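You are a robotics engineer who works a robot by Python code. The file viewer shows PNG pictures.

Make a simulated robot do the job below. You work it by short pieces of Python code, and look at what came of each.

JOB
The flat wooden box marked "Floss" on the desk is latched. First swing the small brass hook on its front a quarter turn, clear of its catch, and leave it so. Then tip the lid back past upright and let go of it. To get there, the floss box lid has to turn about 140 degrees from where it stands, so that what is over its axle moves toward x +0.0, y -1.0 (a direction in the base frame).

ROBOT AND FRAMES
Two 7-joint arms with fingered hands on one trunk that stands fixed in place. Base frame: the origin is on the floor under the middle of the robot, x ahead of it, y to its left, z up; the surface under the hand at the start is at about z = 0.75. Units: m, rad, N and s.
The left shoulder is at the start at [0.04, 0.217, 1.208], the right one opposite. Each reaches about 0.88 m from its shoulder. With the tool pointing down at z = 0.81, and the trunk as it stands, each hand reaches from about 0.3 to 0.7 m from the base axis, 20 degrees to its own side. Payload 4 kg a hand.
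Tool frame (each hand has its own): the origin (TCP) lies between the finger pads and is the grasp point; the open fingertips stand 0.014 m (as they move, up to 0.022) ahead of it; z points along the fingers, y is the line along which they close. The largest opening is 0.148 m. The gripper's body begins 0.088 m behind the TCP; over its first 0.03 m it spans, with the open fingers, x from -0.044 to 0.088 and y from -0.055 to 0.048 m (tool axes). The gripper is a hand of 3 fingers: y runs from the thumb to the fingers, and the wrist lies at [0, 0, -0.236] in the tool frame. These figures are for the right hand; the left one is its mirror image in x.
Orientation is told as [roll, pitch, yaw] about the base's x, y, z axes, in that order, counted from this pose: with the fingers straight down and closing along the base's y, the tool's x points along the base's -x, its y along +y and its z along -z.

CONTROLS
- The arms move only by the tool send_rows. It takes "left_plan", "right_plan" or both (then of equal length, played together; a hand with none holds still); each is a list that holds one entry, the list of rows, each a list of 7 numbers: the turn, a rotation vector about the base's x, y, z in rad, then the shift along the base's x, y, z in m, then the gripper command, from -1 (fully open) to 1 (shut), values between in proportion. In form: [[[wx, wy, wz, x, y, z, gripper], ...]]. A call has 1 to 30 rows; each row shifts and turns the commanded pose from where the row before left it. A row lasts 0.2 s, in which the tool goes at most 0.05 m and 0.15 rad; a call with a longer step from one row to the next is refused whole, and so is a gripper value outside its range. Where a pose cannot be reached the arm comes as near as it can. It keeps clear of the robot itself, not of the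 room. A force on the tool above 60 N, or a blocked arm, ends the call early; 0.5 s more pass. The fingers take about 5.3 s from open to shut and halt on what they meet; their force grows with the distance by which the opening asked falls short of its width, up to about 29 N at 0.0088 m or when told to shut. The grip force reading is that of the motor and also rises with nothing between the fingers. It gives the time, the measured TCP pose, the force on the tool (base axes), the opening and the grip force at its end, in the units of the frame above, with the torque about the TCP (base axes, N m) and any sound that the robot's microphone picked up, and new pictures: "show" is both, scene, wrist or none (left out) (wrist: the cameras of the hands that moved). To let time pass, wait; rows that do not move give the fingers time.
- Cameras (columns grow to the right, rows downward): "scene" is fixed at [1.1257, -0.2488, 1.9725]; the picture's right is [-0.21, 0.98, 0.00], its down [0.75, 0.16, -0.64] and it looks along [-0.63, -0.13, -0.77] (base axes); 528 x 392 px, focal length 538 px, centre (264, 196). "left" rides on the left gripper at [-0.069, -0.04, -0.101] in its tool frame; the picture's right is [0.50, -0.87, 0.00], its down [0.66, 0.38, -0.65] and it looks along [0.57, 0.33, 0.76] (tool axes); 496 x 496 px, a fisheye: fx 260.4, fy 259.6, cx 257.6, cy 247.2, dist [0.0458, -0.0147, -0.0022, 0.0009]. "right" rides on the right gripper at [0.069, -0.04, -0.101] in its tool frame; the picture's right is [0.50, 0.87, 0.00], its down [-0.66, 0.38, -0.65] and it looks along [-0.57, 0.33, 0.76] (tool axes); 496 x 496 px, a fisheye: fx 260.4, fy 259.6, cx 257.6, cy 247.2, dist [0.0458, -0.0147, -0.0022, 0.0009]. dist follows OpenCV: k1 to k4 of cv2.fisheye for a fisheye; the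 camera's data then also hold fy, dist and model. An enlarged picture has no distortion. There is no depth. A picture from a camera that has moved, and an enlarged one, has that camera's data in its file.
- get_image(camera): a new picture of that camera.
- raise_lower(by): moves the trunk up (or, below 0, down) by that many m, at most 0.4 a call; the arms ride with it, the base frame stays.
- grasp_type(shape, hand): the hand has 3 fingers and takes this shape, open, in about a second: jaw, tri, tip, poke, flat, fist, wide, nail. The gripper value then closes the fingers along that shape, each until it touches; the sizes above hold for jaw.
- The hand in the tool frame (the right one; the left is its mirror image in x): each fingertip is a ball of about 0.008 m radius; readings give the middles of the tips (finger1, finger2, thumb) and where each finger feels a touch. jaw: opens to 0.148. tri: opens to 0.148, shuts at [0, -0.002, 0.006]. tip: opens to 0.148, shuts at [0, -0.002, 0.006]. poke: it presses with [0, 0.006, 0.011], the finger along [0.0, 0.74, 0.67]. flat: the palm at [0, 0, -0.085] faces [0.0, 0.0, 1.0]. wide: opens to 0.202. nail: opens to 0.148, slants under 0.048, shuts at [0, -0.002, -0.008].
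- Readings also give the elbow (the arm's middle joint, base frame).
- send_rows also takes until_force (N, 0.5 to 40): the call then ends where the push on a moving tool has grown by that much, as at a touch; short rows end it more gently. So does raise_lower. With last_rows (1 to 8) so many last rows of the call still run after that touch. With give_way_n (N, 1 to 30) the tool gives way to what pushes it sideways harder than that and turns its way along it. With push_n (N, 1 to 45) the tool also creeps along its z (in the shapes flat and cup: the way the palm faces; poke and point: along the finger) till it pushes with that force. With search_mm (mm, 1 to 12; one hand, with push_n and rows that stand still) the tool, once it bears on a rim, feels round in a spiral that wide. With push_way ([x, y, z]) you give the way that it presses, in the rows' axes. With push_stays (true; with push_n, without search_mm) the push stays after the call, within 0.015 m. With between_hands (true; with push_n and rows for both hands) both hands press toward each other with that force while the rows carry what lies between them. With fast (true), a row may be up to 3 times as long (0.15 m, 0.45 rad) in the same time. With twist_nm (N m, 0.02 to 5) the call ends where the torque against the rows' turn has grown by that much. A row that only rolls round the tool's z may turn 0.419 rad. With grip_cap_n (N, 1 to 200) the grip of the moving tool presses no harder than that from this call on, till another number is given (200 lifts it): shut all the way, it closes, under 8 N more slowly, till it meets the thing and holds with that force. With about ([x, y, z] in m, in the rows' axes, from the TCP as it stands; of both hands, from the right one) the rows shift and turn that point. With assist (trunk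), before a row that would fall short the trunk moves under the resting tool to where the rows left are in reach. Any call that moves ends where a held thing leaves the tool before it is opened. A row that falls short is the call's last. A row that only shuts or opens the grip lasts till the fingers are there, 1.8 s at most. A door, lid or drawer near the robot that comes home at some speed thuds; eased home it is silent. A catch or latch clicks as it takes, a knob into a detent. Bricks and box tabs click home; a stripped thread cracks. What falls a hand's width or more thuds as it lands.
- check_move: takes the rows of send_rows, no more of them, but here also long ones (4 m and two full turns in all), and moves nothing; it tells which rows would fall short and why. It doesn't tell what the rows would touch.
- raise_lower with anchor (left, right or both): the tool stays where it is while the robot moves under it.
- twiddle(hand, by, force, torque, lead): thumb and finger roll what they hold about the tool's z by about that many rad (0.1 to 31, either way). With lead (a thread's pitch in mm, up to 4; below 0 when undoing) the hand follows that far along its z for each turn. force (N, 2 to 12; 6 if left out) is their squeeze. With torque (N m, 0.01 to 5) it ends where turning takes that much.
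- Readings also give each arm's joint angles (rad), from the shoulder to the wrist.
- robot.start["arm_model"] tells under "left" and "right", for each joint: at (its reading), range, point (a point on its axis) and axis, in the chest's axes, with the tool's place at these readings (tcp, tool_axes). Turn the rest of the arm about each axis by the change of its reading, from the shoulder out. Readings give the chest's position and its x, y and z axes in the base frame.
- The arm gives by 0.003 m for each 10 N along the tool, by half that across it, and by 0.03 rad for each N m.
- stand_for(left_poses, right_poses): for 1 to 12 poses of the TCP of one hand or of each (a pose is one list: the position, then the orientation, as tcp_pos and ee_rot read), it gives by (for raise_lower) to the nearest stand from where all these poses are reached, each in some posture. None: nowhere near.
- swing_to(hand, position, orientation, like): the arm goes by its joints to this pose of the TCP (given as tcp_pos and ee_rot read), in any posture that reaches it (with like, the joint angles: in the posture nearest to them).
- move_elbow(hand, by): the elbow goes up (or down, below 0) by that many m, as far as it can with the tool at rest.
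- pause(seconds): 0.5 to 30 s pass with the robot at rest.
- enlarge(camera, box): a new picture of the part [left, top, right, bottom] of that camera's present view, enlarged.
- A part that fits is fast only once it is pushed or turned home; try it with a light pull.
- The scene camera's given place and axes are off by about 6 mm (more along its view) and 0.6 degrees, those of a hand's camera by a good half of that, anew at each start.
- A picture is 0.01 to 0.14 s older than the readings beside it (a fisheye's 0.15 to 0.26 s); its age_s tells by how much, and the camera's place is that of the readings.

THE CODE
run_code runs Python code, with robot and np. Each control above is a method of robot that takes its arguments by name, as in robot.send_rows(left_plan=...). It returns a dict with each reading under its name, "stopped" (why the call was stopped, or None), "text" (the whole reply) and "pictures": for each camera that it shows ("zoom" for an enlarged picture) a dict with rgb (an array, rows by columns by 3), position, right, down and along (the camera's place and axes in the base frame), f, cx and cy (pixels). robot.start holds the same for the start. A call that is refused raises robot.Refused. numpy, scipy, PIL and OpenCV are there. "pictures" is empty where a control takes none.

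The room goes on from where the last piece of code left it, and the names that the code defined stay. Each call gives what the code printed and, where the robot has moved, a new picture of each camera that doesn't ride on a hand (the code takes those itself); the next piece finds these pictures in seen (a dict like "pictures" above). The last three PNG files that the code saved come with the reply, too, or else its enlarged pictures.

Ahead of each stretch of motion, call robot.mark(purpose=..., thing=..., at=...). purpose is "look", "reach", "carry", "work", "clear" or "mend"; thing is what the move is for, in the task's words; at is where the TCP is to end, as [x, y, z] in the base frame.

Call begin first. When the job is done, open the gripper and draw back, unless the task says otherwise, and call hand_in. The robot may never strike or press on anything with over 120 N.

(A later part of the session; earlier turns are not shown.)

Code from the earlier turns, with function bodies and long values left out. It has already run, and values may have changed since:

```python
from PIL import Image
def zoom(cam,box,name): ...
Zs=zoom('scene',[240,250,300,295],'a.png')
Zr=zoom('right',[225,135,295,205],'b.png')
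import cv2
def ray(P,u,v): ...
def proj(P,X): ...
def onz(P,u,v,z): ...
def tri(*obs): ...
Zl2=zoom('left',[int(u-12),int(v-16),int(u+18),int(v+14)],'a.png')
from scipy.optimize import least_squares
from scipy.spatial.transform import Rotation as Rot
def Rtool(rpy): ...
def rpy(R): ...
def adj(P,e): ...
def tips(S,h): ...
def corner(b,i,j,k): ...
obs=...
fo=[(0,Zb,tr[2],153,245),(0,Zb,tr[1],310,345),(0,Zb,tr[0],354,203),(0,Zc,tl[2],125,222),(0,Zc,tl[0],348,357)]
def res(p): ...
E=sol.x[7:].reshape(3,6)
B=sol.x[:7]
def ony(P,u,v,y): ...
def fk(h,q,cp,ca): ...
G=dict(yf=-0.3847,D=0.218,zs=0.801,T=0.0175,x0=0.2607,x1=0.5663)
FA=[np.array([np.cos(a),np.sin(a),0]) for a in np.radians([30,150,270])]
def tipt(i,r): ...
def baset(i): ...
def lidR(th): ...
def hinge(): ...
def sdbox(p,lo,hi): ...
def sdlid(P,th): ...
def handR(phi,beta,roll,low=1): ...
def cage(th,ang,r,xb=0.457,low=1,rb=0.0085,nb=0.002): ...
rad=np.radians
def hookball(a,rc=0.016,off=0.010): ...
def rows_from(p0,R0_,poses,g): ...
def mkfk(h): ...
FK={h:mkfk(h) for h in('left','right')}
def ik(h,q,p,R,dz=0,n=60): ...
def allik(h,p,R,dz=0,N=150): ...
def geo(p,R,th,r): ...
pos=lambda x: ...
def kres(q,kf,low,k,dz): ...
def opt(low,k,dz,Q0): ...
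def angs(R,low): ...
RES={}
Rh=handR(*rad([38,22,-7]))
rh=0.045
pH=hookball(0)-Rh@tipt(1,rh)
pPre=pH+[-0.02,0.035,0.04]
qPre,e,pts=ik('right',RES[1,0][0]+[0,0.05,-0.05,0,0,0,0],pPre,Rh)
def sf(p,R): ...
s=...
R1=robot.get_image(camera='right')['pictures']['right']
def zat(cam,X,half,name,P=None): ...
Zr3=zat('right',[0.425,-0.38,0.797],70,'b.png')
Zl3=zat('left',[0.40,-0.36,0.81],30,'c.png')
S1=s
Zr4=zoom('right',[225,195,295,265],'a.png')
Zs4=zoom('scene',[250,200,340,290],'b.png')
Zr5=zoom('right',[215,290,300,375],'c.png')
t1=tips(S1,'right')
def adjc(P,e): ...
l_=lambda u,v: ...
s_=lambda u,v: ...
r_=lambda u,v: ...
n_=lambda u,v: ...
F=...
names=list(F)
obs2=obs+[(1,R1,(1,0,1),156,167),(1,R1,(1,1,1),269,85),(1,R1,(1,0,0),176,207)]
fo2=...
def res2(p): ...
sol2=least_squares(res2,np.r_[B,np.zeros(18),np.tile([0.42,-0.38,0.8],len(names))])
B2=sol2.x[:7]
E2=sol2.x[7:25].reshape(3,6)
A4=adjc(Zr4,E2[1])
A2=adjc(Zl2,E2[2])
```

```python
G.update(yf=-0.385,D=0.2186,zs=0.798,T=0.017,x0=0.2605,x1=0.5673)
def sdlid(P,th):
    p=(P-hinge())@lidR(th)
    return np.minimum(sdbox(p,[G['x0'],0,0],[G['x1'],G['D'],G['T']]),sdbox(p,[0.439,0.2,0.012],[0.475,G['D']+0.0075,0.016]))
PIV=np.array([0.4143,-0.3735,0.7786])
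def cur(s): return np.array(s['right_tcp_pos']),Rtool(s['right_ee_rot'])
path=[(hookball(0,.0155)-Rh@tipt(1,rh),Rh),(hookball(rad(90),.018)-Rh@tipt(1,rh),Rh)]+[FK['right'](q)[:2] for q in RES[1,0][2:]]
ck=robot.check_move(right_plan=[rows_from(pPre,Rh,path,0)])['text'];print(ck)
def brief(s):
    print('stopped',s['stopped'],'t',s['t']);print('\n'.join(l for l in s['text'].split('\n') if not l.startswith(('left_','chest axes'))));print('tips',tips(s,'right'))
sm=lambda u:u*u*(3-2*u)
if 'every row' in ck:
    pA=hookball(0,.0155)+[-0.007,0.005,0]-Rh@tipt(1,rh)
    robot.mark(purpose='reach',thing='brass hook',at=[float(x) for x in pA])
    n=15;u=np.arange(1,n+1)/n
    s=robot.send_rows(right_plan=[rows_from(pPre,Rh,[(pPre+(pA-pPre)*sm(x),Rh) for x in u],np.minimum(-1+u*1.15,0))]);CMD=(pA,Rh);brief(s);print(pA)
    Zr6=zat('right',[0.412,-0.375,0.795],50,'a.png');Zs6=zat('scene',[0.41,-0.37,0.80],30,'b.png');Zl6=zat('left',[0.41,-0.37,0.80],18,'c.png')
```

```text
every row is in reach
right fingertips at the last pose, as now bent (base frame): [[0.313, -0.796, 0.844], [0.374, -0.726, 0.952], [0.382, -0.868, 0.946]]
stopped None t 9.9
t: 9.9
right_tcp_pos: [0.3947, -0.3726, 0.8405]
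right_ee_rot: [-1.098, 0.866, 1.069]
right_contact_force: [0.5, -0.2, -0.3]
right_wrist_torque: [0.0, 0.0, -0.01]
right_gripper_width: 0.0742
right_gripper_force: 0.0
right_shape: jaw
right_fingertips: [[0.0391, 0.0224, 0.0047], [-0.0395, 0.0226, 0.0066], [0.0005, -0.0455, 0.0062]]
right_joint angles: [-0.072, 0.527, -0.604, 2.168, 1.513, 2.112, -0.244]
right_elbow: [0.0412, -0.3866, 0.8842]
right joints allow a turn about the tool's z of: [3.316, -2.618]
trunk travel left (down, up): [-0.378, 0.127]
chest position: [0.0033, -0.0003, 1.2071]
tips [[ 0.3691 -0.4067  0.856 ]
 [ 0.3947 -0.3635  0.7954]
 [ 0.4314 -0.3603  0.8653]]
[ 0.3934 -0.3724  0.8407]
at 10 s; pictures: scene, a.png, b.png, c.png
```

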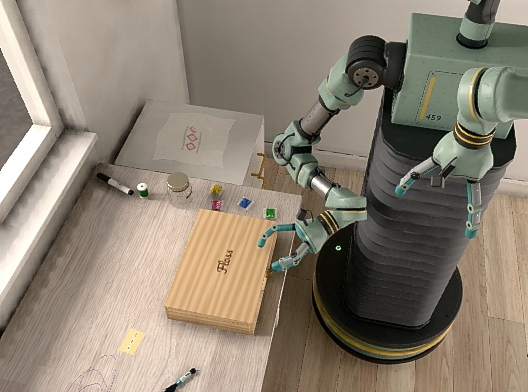

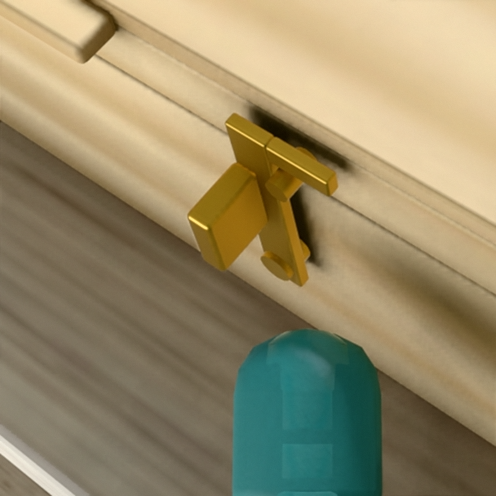

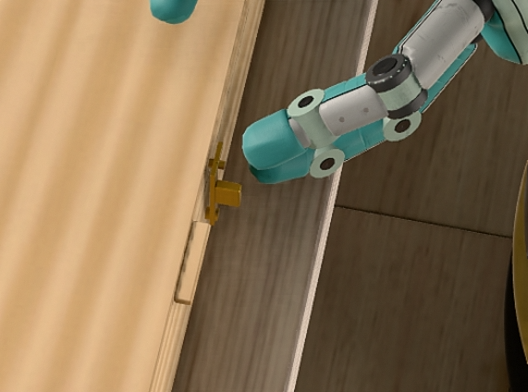

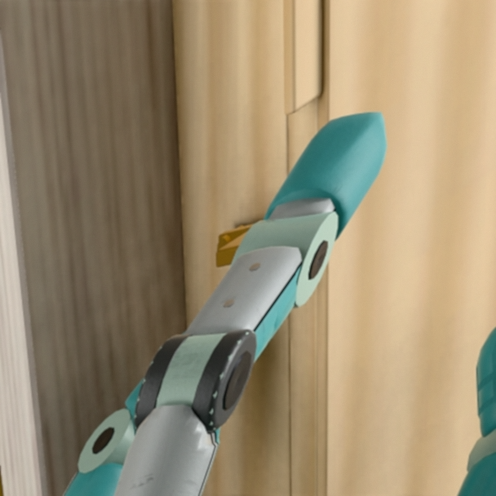

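```python
def tipt(i,r): return FA[i]*r+np.array([0,0,0.006])
XF=dict(zip(names,sol2.x[25:].reshape(-1,3)))
def overlay(Z,c,name,balls=(),pts=(),lines=()):
    A=adjc(Z,E2[c]);im=cv2.resize(Z['rgb'],None,fx=2,fy=2,interpolation=cv2.INTER_CUBIC)
    ip=lambda X:tuple(int(round(2*x)) for x in np.clip(proj(A,X),-5000,5000))
    for X in balls: cv2.circle(im,ip(X),int(2*A['f']*0.008/((X-A['position'])@A['along'])),(255,0,0),1)
    for X in pts: cv2.circle(im,ip(X),3,(0,0,255),-1)
    for X,Y in lines:
        Pp=[ip(X+(Y-X)*u) for u in np.linspace(0,1,20)]
        for a,b in zip(Pp,Pp[1:]):cv2.line(im,a,b,(0,0,255),1)
    Image.fromarray(im).save(name)
overlay(Zr6,1,'a.png',tips(s,'right'),XF.values());overlay(Zs6,0,'b.png',tips(s,'right'),XF.values())
```

```text
at 10 s; pictures: a.png, b.png
```

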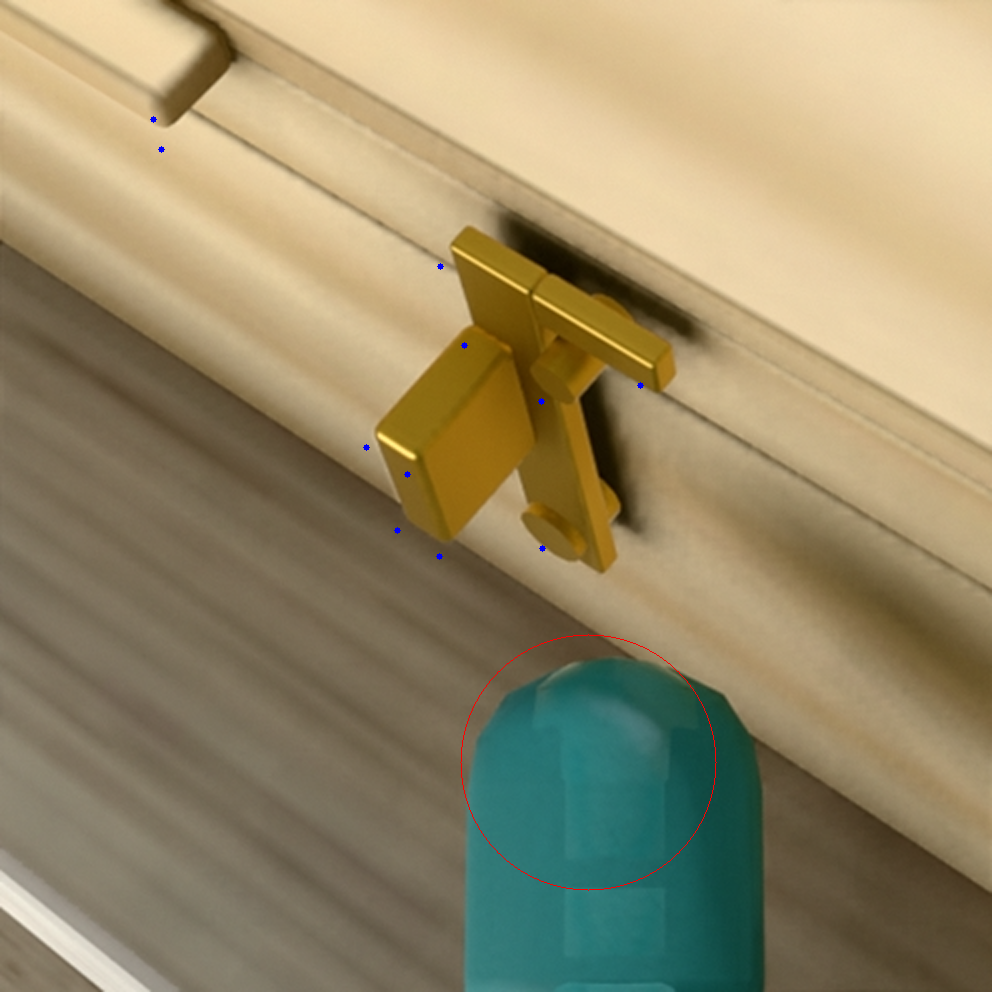

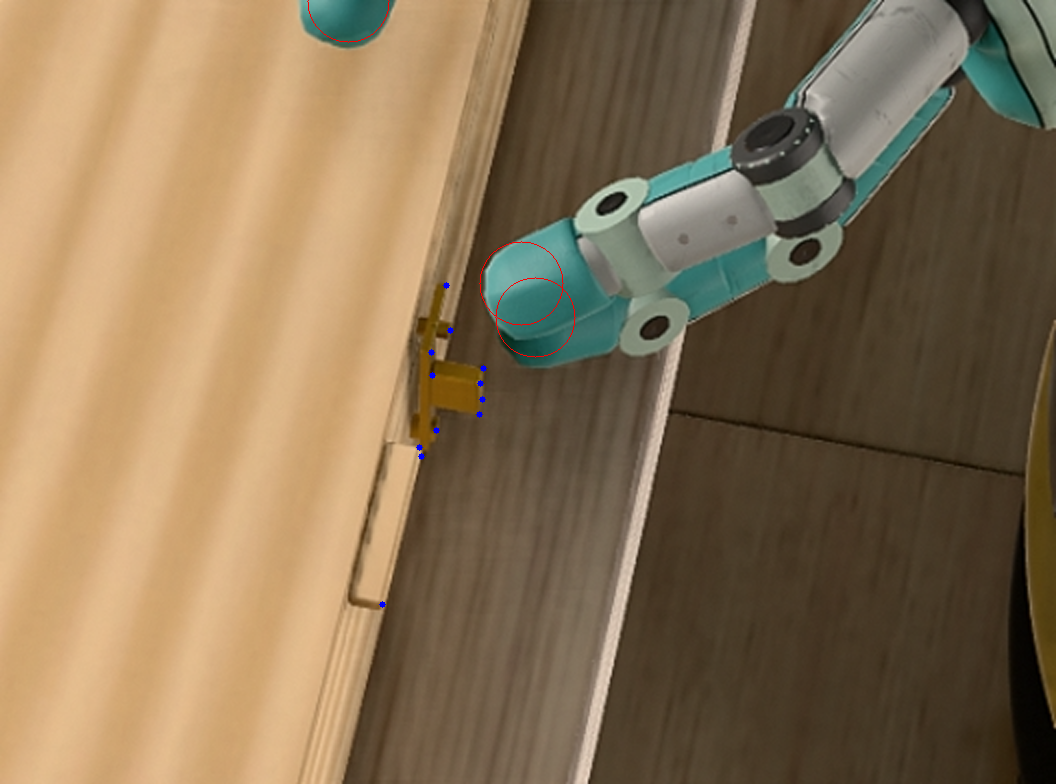

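```python
b0=tips(s,'right')[1];p0,Rc=cur(s)
bs=[b0+(hookball(0,.0155)+[-0.005,0,0]-b0)*u for u in(0.35,0.7,1)]+[hookball(rad(a),.0155+.0025*np.clip((a-20)/40,0,1)) for a in range(0,61,10)]
robot.mark(purpose='work',thing='brass hook',at=[float(x) for x in p0+hookball(rad(90),.018)-b0])
s=robot.send_rows(right_plan=[rows_from(b0,Rc,[(b,Rc) for b in bs],0)],until_force=7);brief(s);print(bs[-1])
Zr7=zat('right',[0.425,-0.375,0.79],55,'a.png');Zs7=zat('scene',[0.42,-0.37,0.80],30,'b.png');Zl7=zat('left',[0.42,-0.37,0.79],18,'c.png')
```

```text
stopped None t 12.6
t: 12.6
right_tcp_pos: [0.4222, -0.3819, 0.8411]
right_ee_rot: [-1.093, 0.869, 1.071]
right_contact_force: [-1.4, -0.6, -2.8]
right_wrist_torque: [-0.05, 0.12, -0.01]
right_gripper_width: 0.0755
right_gripper_force: 0.2
right_shape: jaw
right_fingertips: [[0.0391, 0.0224, 0.0047], [-0.0415, 0.0238, 0.0058], [0.0005, -0.0455, 0.0062]]
right_touch: [-, [-0.0445, 0.0194, 0.0159], -]
right_joint angles: [0.003, 0.545, -0.597, 2.11, 1.597, 2.086, -0.23]
right_elbow: [0.0645, -0.3901, 0.8861]
right joints allow a turn about the tool's z of: [3.142, -2.793]
trunk travel left (down, up): [-0.378, 0.127]
chest position: [0.0039, -0.0016, 1.2074]
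tips [[ 0.3967 -0.4159  0.8567]
 [ 0.4212 -0.3716  0.794 ]
 [ 0.459  -0.3697  0.8657]]
[ 0.4249 -0.3735  0.7963]
at 13 s; pictures: scene, a.png, b.png, c.png
```

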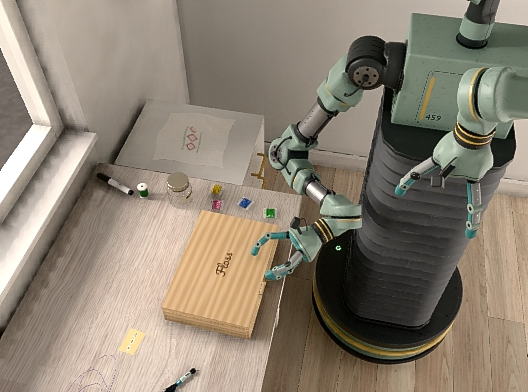

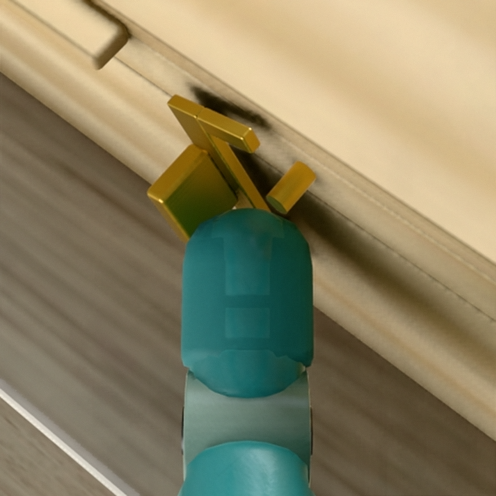

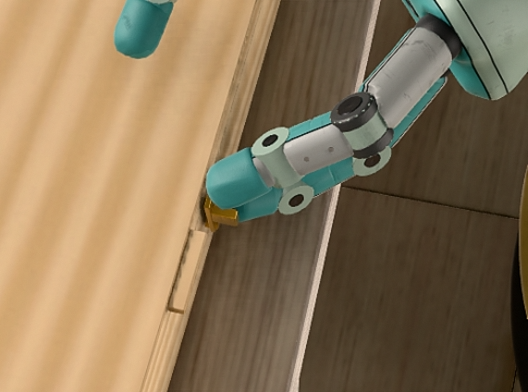

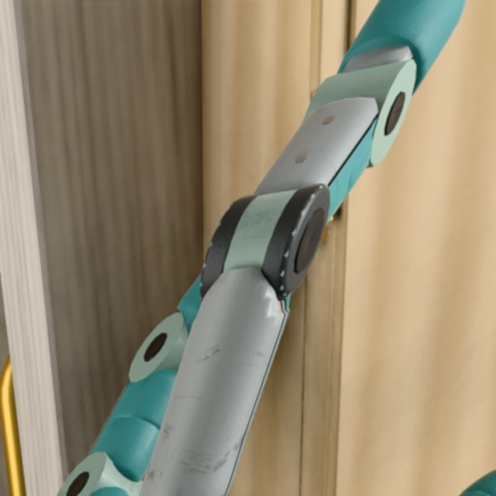

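```python
S2=s
p,R=cur(s);print('touch',p+R@np.array([-0.0445,0.0194,0.0159]))
Z8=zoom('scene',[150,180,310,350],'a.png')
Image.fromarray(Z8['rgb']).resize((1056,784),Image.BICUBIC).save('a.png')
overlay(Zr7,1,'b.png',tips(s,'right'),XF.values());overlay(Zs7,0,'c.png',tips(s,'right'),XF.values())
```

```text
touch [ 0.4316 -0.3756  0.7913]
at 13 s; pictures: a.png, b.png, c.png
```

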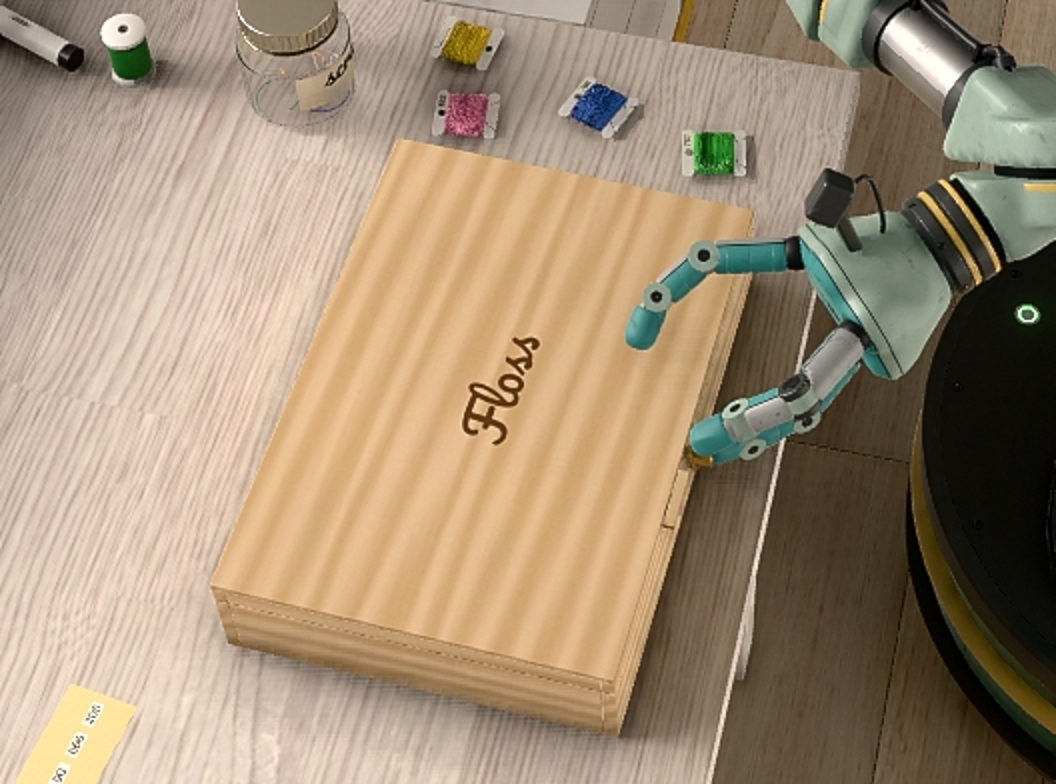

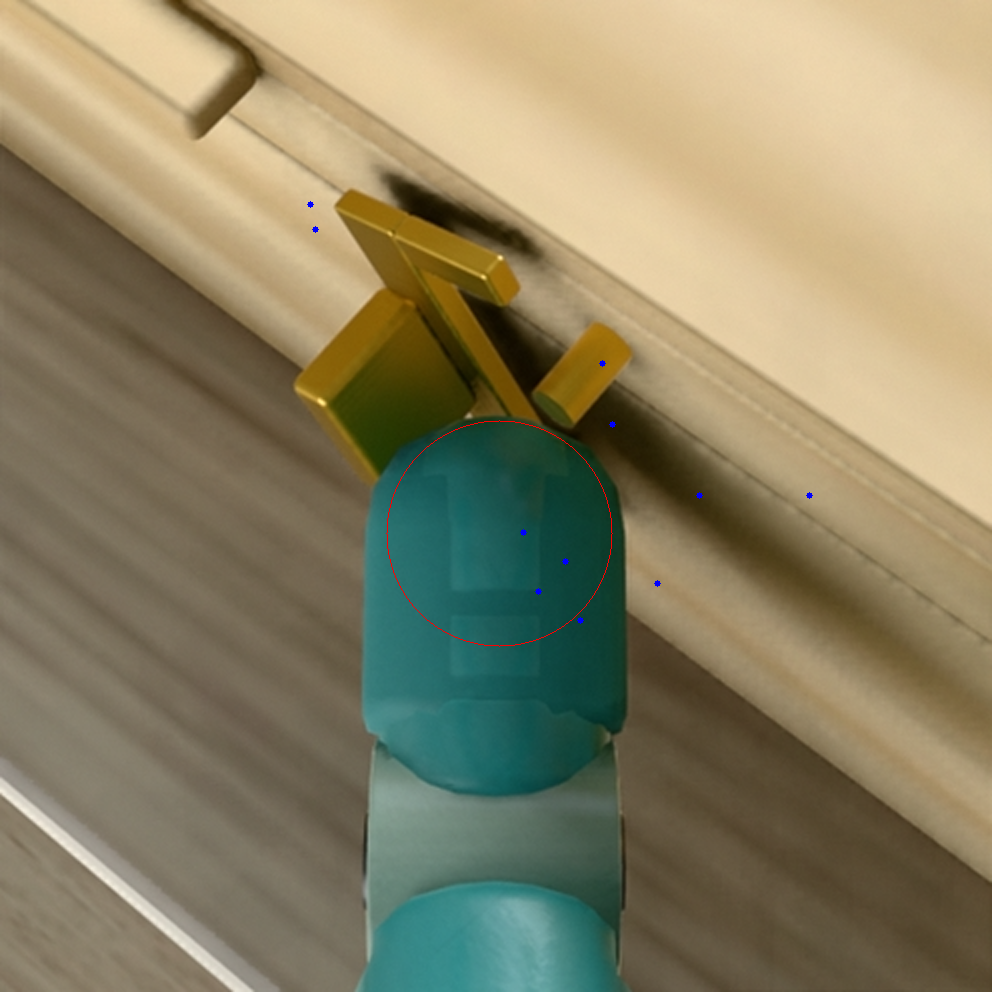

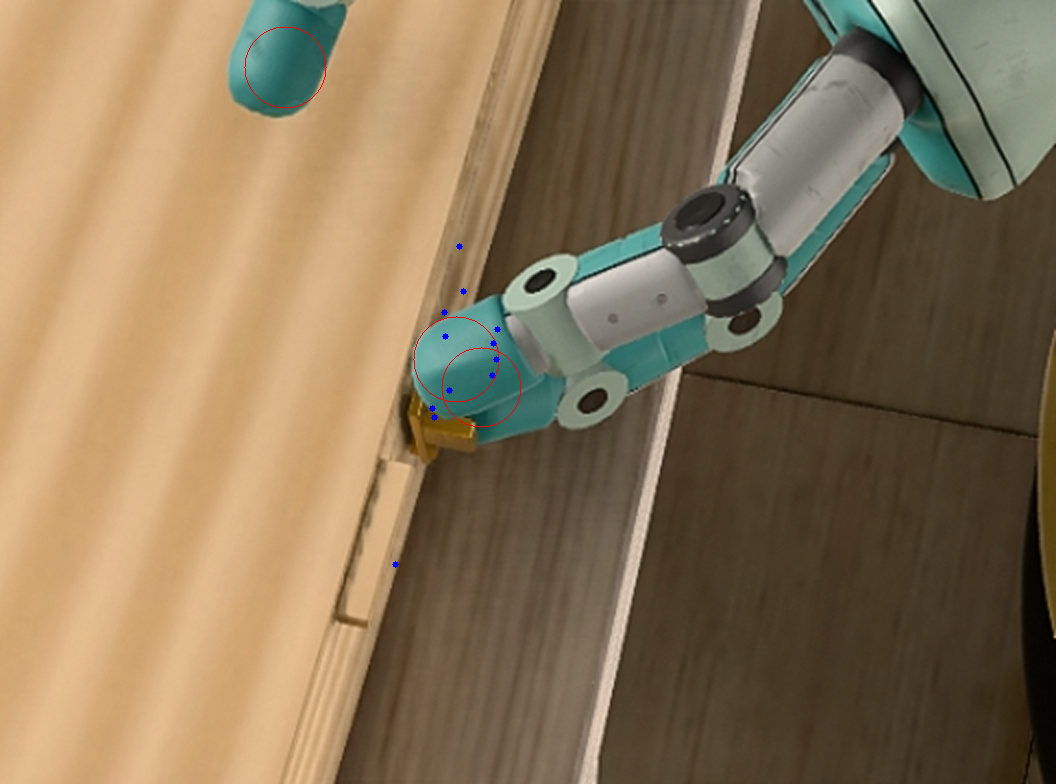

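```python
C0=np.array([0.4143,-0.385,0.7786])
def bx(X,d): return C0+np.array([d[0],d[1],0])+(np.array(X)-C0)@Rot.from_rotvec([0,0,d[2]]).as_matrix().T
def hk(X,a): return C0+Rot.from_rotvec([0,a,0]).as_matrix()@(X-C0)
def fitbox(ob,oh,x0=np.zeros(4)):
    def f(d):
        r=[]
        for c,Z,X,u,v,w in ob: r+=list((proj(adjc(Z,E2[c]),bx(X,d))-[u/2,v/2])/w)
        for c,Z,X,u,v,w in oh: r+=list((proj(adjc(Z,E2[c]),bx(hk(X,d[3]),d))-[u/2,v/2])/w)
        return np.array(r)
    so=least_squares(f,x0);print(so.x[:2],np.degrees(so.x[2:]),so.fun.round(1));return so.x
cn=lambda *a:corner(B2,*a)
ob=[(0,Z8,cn(-1,1,1),398,139,1),(0,Z8,cn(-1,0,1),755,211,1),(0,Z8,cn(1,0,1),615,683,1),(0,Z8,cn(1,1,1),212,586,1),(0,Z8,cn(1,0,0),620,735,1),
(0,Zs7,XF['lip near out top'],411,464,2),(0,Zs7,XF['lip far out top'],366,624,2),(1,Zr7,XF['pin end'],553,408,4),(1,Zr7,XF['lip near out bot'],198,140,4),(1,Zr7,XF['lip near out top'],190,112,4)]
oh=[(1,Zr7,XF['pad out top +x'],294,385,4),(1,Zr7,XF['pad out top -x'],322,403,4),(1,Zr7,XF['plate top +x'],335,207,4),(1,Zr7,XF['bar end'],488,273,4),(1,Zr7,XF['pad root top +x'],385,288,4)]
D1=fitbox(ob,oh)
```

```text
[0.0119 0.0002] [-2.2177 20.5716] [-0.1 -0.6 -1.1 -0.5  0.9 -2.   0.6 -0.9 -0.6  0.5  1.1 -0.6  1.2 -1.5
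 -1.1 -0.9 -0.7 -0.5 -0.5 -0.1 -0.2 -0.8  0.2 -0.8  0.  -0.5  0.2  0.6
  0.1 -0.3]
at 13 s; pictures: none, as the robot has not moved
```

```python
bc=bs[-1].copy()   # commanded place of the unloaded fingertip
def edgeball(a,d,y=0.0148):
    # ball that sticks to the paddle's outer edge, then rolls on its face
    a0=rad(53);Rb=0.009
    if a<=a0: rc=0.025;n=np.array([-np.cos(a0),0,np.sin(a0)])
    else: rc=0.025-Rb*(a-a0);n=np.array([-np.cos(a),0,np.sin(a)])
    return bx(C0+[0,y,0]+rc*np.array([np.sin(a),0,np.cos(a)])+0.0015*np.array([-np.cos(a),0,np.sin(a)])+Rb*n,d)
bs=[np.array(v) for v in([0.4205,-0.3715,0.795],[0.418,-0.368,0.798],[0.420,-0.367,0.806],[0.4245,-0.3685,0.8115])]+[edgeball(rad(a),D1) for a in(20,28,36,44,52,58)]
off=cur(s)[1]@np.array([-0.0395,0.0226,0.0066])
robot.mark(purpose='mend',thing='brass hook',at=[float(x) for x in bs[4]-off])
s=robot.send_rows(right_plan=[rows_from(bc,Rc,[(b,Rc) for b in bs[:5]],0)],until_force=7);brief(s);print(bs[4]);bc=bs[4]
Zr7=zat('right',[0.435,-0.375,0.795],55,'a.png');Zs7=zat('scene',[0.42,-0.37,0.80],30,'b.png')
def hookpts(d): return [bx(hk(X,d[3]) if n.startswith(('pad','plate','bar')) else X,d) for n,X in XF.items()]
overlay(Zr7,1,'a.png',tips(s,'right'),hookpts(D1));overlay(Zs7,0,'b.png',tips(s,'right'),hookpts(D1))
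```

```text
stopped None t 15.3
t: 15.3
right_tcp_pos: [0.427, -0.3782, 0.8551]
right_ee_rot: [-1.096, 0.868, 1.067]
right_contact_force: [0.1, 1.4, 0.7]
right_wrist_torque: [-0.03, 0.01, -0.03]
right_gripper_width: 0.0738
right_gripper_force: 0.1
right_shape: jaw
right_fingertips: [[0.0391, 0.0224, 0.0047], [-0.0381, 0.0225, 0.0055], [0.0005, -0.0455, 0.0062]]
right_touch: [-, [-0.0443, 0.0244, 0.0115], -]
right_joint angles: [0.017, 0.522, -0.574, 2.138, 1.587, 2.1, -0.293]
right_elbow: [0.072, -0.3823, 0.8845]
right joints allow a turn about the tool's z of: [3.316, -2.618]
trunk travel left (down, up): [-0.378, 0.127]
chest position: [0.0037, -0.0011, 1.2074]
tips [[ 0.4014 -0.4122  0.8707]
 [ 0.4259 -0.3691  0.8115]
 [ 0.4638 -0.366   0.8798]]
[ 0.4285 -0.3701  0.8098]
at 15 s; pictures: scene, a.png, b.png
```

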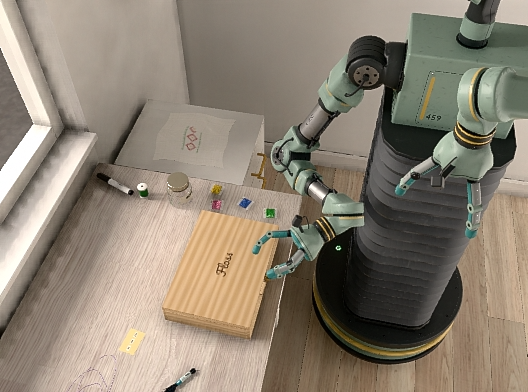

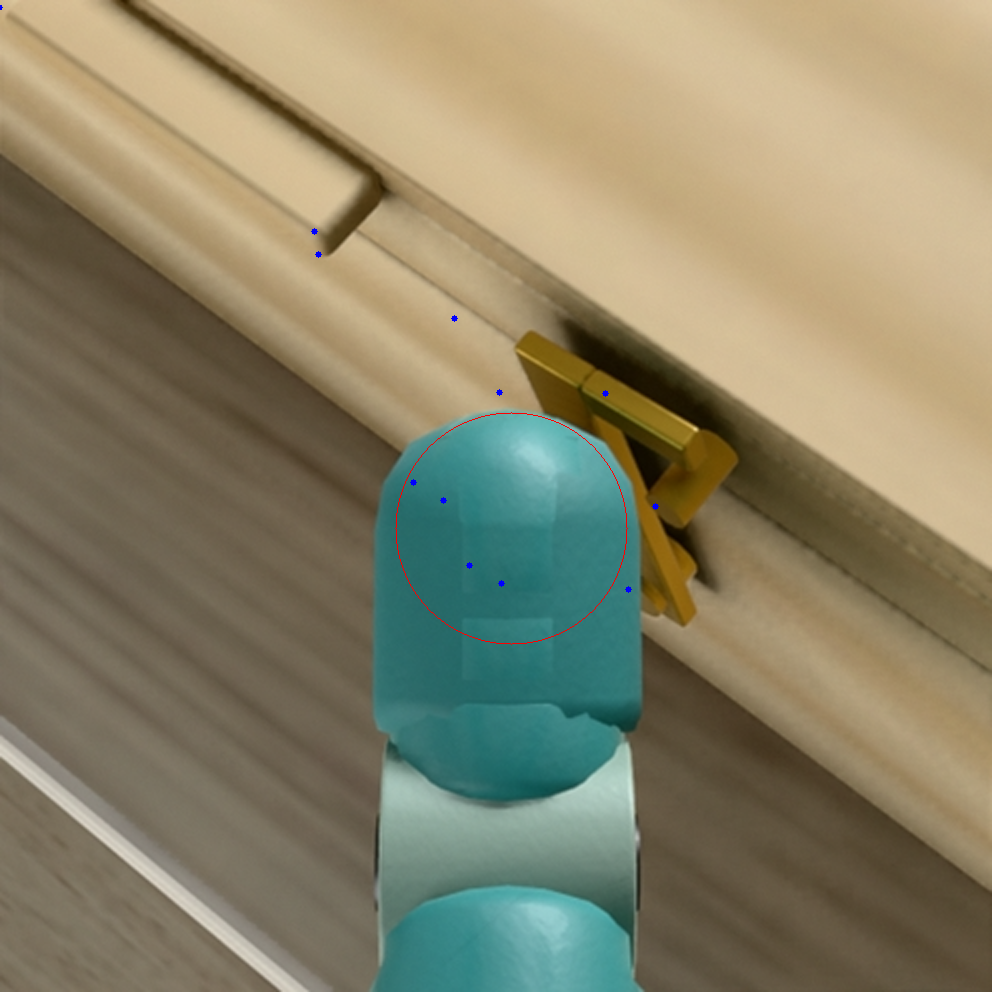

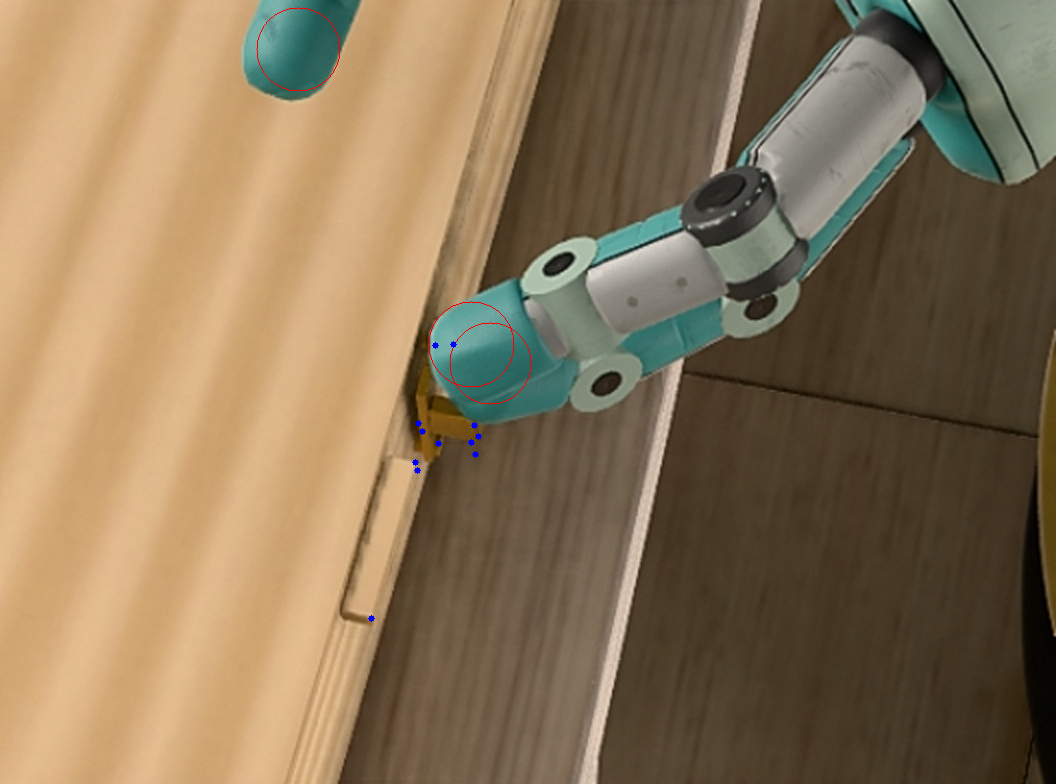

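```python
p,R=cur(s);print('touch',p+R@np.array([-0.0443,0.0244,0.0115]))
ob=[(0,Zs7,XF['lip near out top'],420,461,2),(0,Zs7,XF['lip far out top'],369,622,2),(1,Zr7,XF['pin end'],664,508,4),(1,Zr7,XF['lip near out bot'],327,257,4),(1,Zr7,XF['lip near out top'],321,232,4)]
oh=[(1,Zr7,XF['plate top +x'],515,347,4),(1,Zr7,XF['bar end'],684,450,4)]
D2=fitbox(ob,oh)
Z8=zoom('scene',[150,180,310,350],'a.png')
overlay(Z8,0,'a.png',(),[bx(cn(i,j,1),D1) for i in(-1,1) for j in(0,1)])
Zl7=zat('left',[0.42,-0.37,0.79],18,'c.png')
```

```text
touch [ 0.4301 -0.3707  0.8039]
[0.0115 0.    ] [-2.0683 10.1924] [-1.1 -0.3  0.5 -1.4 -0.4 -0.1 -0.5 -0.2 -0.3  0.1 -0.1  0.1  0.1 -0. ]
at 15 s; pictures: a.png, c.png
```

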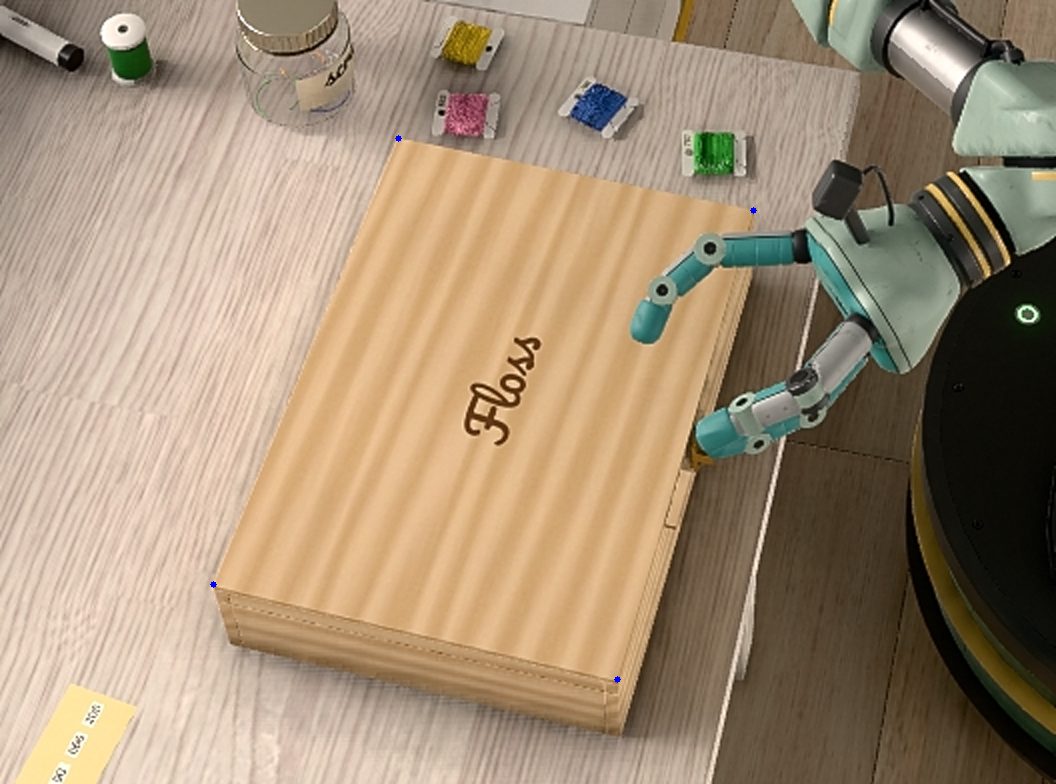

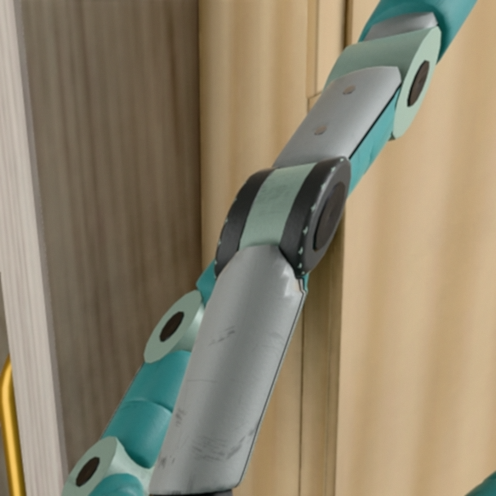

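```python
D2=np.r_[D1[:3],rad(10)];D2[0]=0.0116
e_=lambda a,r:r*np.array([np.sin(a),0,np.cos(a)])+0.0015*np.array([-np.cos(a),0,np.sin(a)])
bs=[bc+e_(rad(a),0.025-0.0025*(a-10)/45)-e_(rad(10),0.025)+[0,-0.0008*(a-10)/45,0] for a in(17,24,32,40,48,55)]
robot.mark(purpose='work',thing='brass hook',at=[float(x) for x in edgeball(rad(90),D2)-off])
s=robot.send_rows(right_plan=[rows_from(bc,Rc,[(b,Rc) for b in bs],0)],until_force=6);brief(s);bc=bs[-1];print(bc)
Zr7=zat('right',[0.44,-0.375,0.79],55,'a.png');Zs7=zat('scene',[0.43,-0.37,0.80],30,'b.png');Zl7=zat('left',[0.44,-0.37,0.79],18,'c.png')
D3=np.r_[D2[:3],rad(58)]
overlay(Zr7,1,'a.png',tips(s,'right'),hookpts(D3));overlay(Zs7,0,'b.png',tips(s,'right'),hookpts(D3))
```

```text
stopped None t 17.1
t: 17.1
right_tcp_pos: [0.442, -0.3799, 0.8448]
right_ee_rot: [-1.096, 0.868, 1.067]
right_contact_force: [-0.9, -0.2, -0.1]
right_wrist_torque: [0.02, -0.01, 0.02]
right_gripper_width: 0.0744
right_gripper_force: 0.0
right_shape: jaw
right_fingertips: [[0.0391, 0.0224, 0.0047], [-0.039, 0.024, 0.005], [0.0005, -0.0455, 0.0062]]
right_joint angles: [0.052, 0.522, -0.595, 2.07, 1.621, 2.068, -0.237]
right_elbow: [0.0811, -0.383, 0.8863]
right joints allow a turn about the tool's z of: [3.142, -2.793]
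trunk travel left (down, up): [-0.378, 0.127]
chest position: [0.0039, -0.0013, 1.2074]
tips [[ 0.4164 -0.4139  0.8604]
 [ 0.4398 -0.3705  0.7998]
 [ 0.4788 -0.3677  0.8695]]
[ 0.4432 -0.3709  0.799 ]
at 17 s; pictures: scene, c.png, a.png, b.png
```

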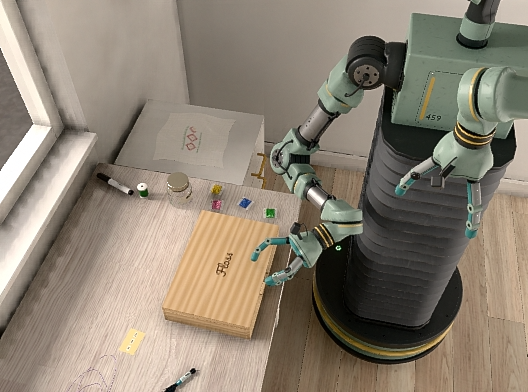

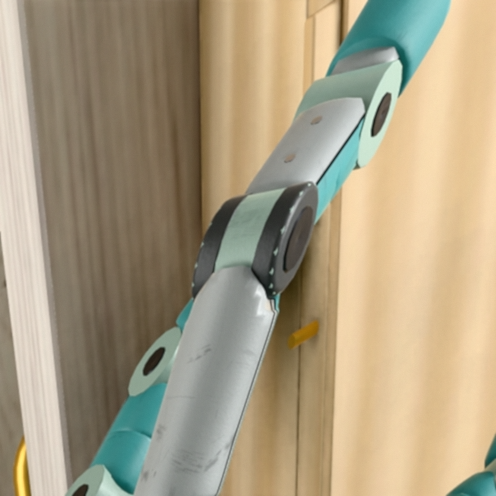

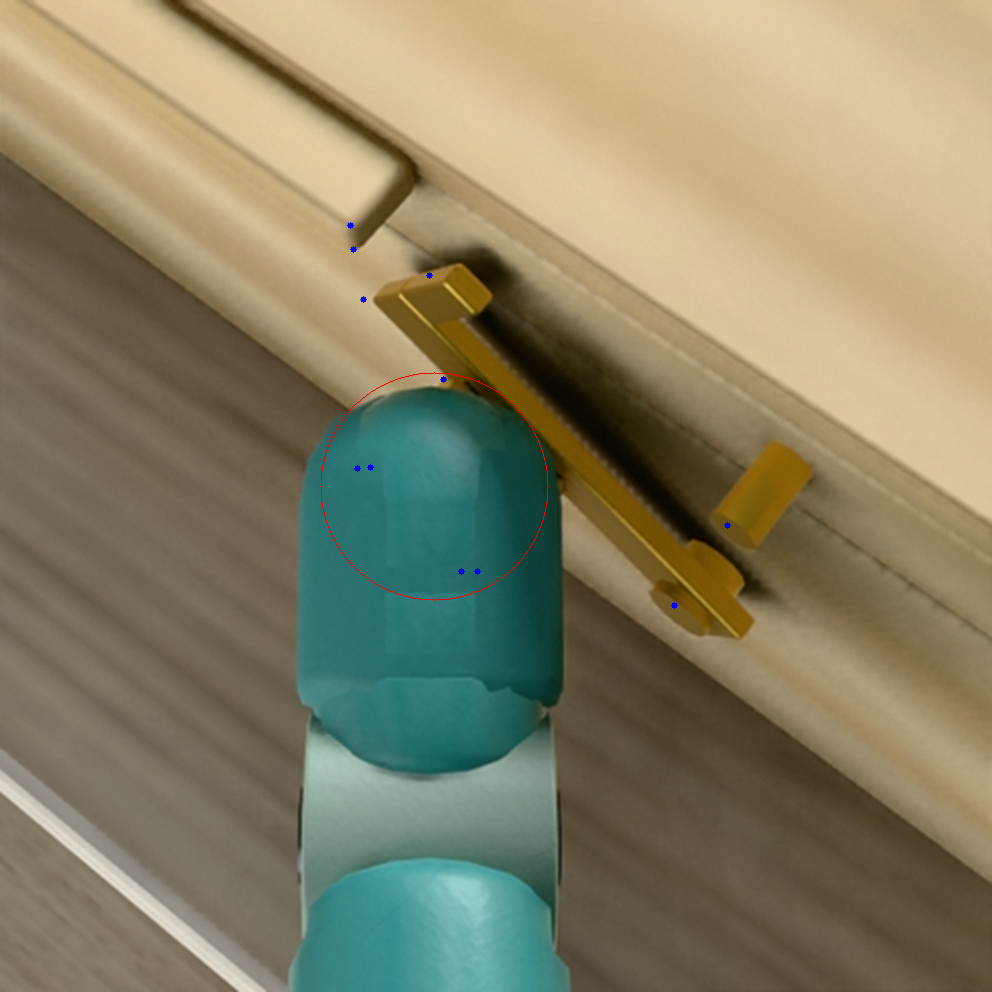

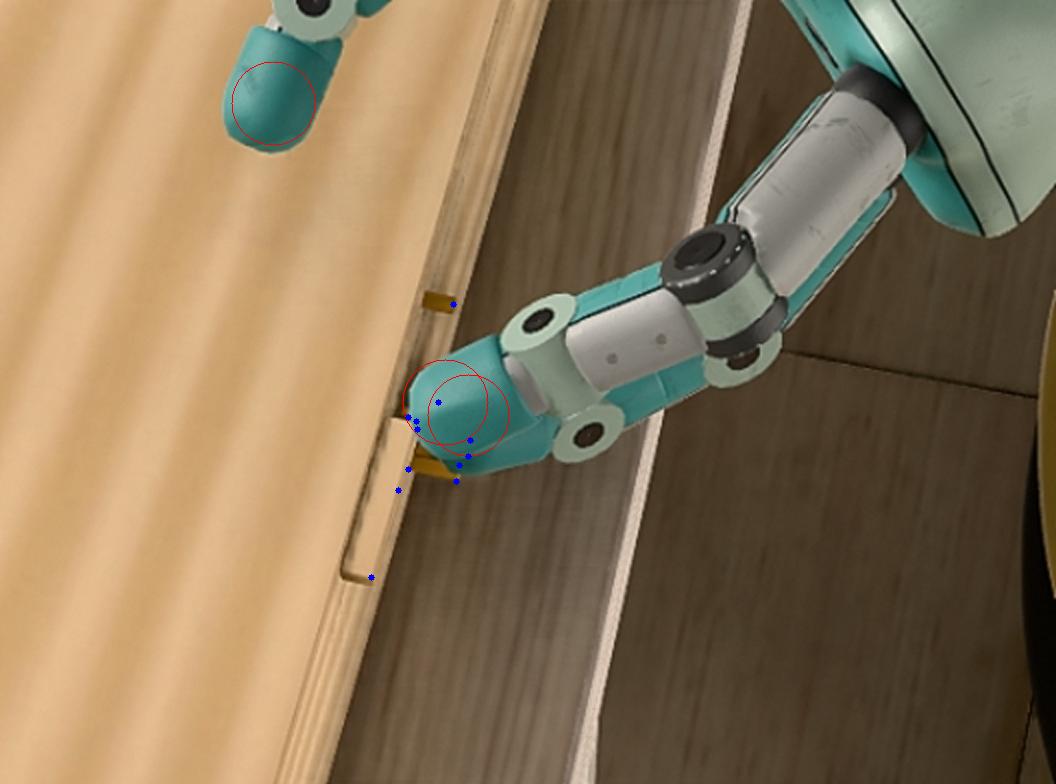

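```python
f_=lambda a:(0.0239-0.008*(a-rad(53)))*np.array([np.sin(a),0,np.cos(a)])+0.0086*np.array([-np.cos(a),0,np.sin(a)])
bs=[bc+f_(rad(a))-f_(rad(53)) for a in(61,70,78,85,89)]
s=robot.send_rows(right_plan=[rows_from(bc,Rc,[(b,Rc) for b in bs],0)],until_force=5);brief(s);bc=bs[-1];print(bc)
Zr7=zat('right',[0.45,-0.375,0.785],55,'a.png');Zs7=zat('scene',[0.43,-0.37,0.80],30,'b.png');Zl7=zat('left',[0.44,-0.37,0.79],18,'c.png')
D3=np.r_[D2[:3],rad(90)]
overlay(Zr7,1,'a.png',tips(s,'right'),hookpts(D3));overlay(Zs7,0,'b.png',tips(s,'right'),hookpts(D3))
```

```text
stopped None t 18.5
t: 18.5
right_tcp_pos: [0.4459, -0.3789, 0.8317]
right_ee_rot: [-1.097, 0.865, 1.067]
right_contact_force: [0.6, 0.6, 1.8]
right_wrist_torque: [0.03, 0.03, 0.02]
right_gripper_width: 0.0737
right_gripper_force: 0.1
right_shape: jaw
right_fingertips: [[0.0391, 0.0224, 0.0047], [-0.0381, 0.0221, 0.0057], [0.0005, -0.0455, 0.0062]]
right_touch: [-, [-0.043, 0.0279, 0.0078], -]
right_joint angles: [0.059, 0.524, -0.614, 2.021, 1.639, 2.04, -0.176]
right_elbow: [0.0821, -0.3831, 0.8855]
right joints allow a turn about the tool's z of: [3.142, -2.793]
trunk travel left (down, up): [-0.378, 0.127]
chest position: [0.004, 0.0001, 1.2065]
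tips [[ 0.4203 -0.4129  0.8471]
 [ 0.4453 -0.3697  0.7883]
 [ 0.4826 -0.3668  0.8565]]
[ 0.448  -0.3709  0.7867]
at 19 s; pictures: scene, c.png, a.png, b.png
```

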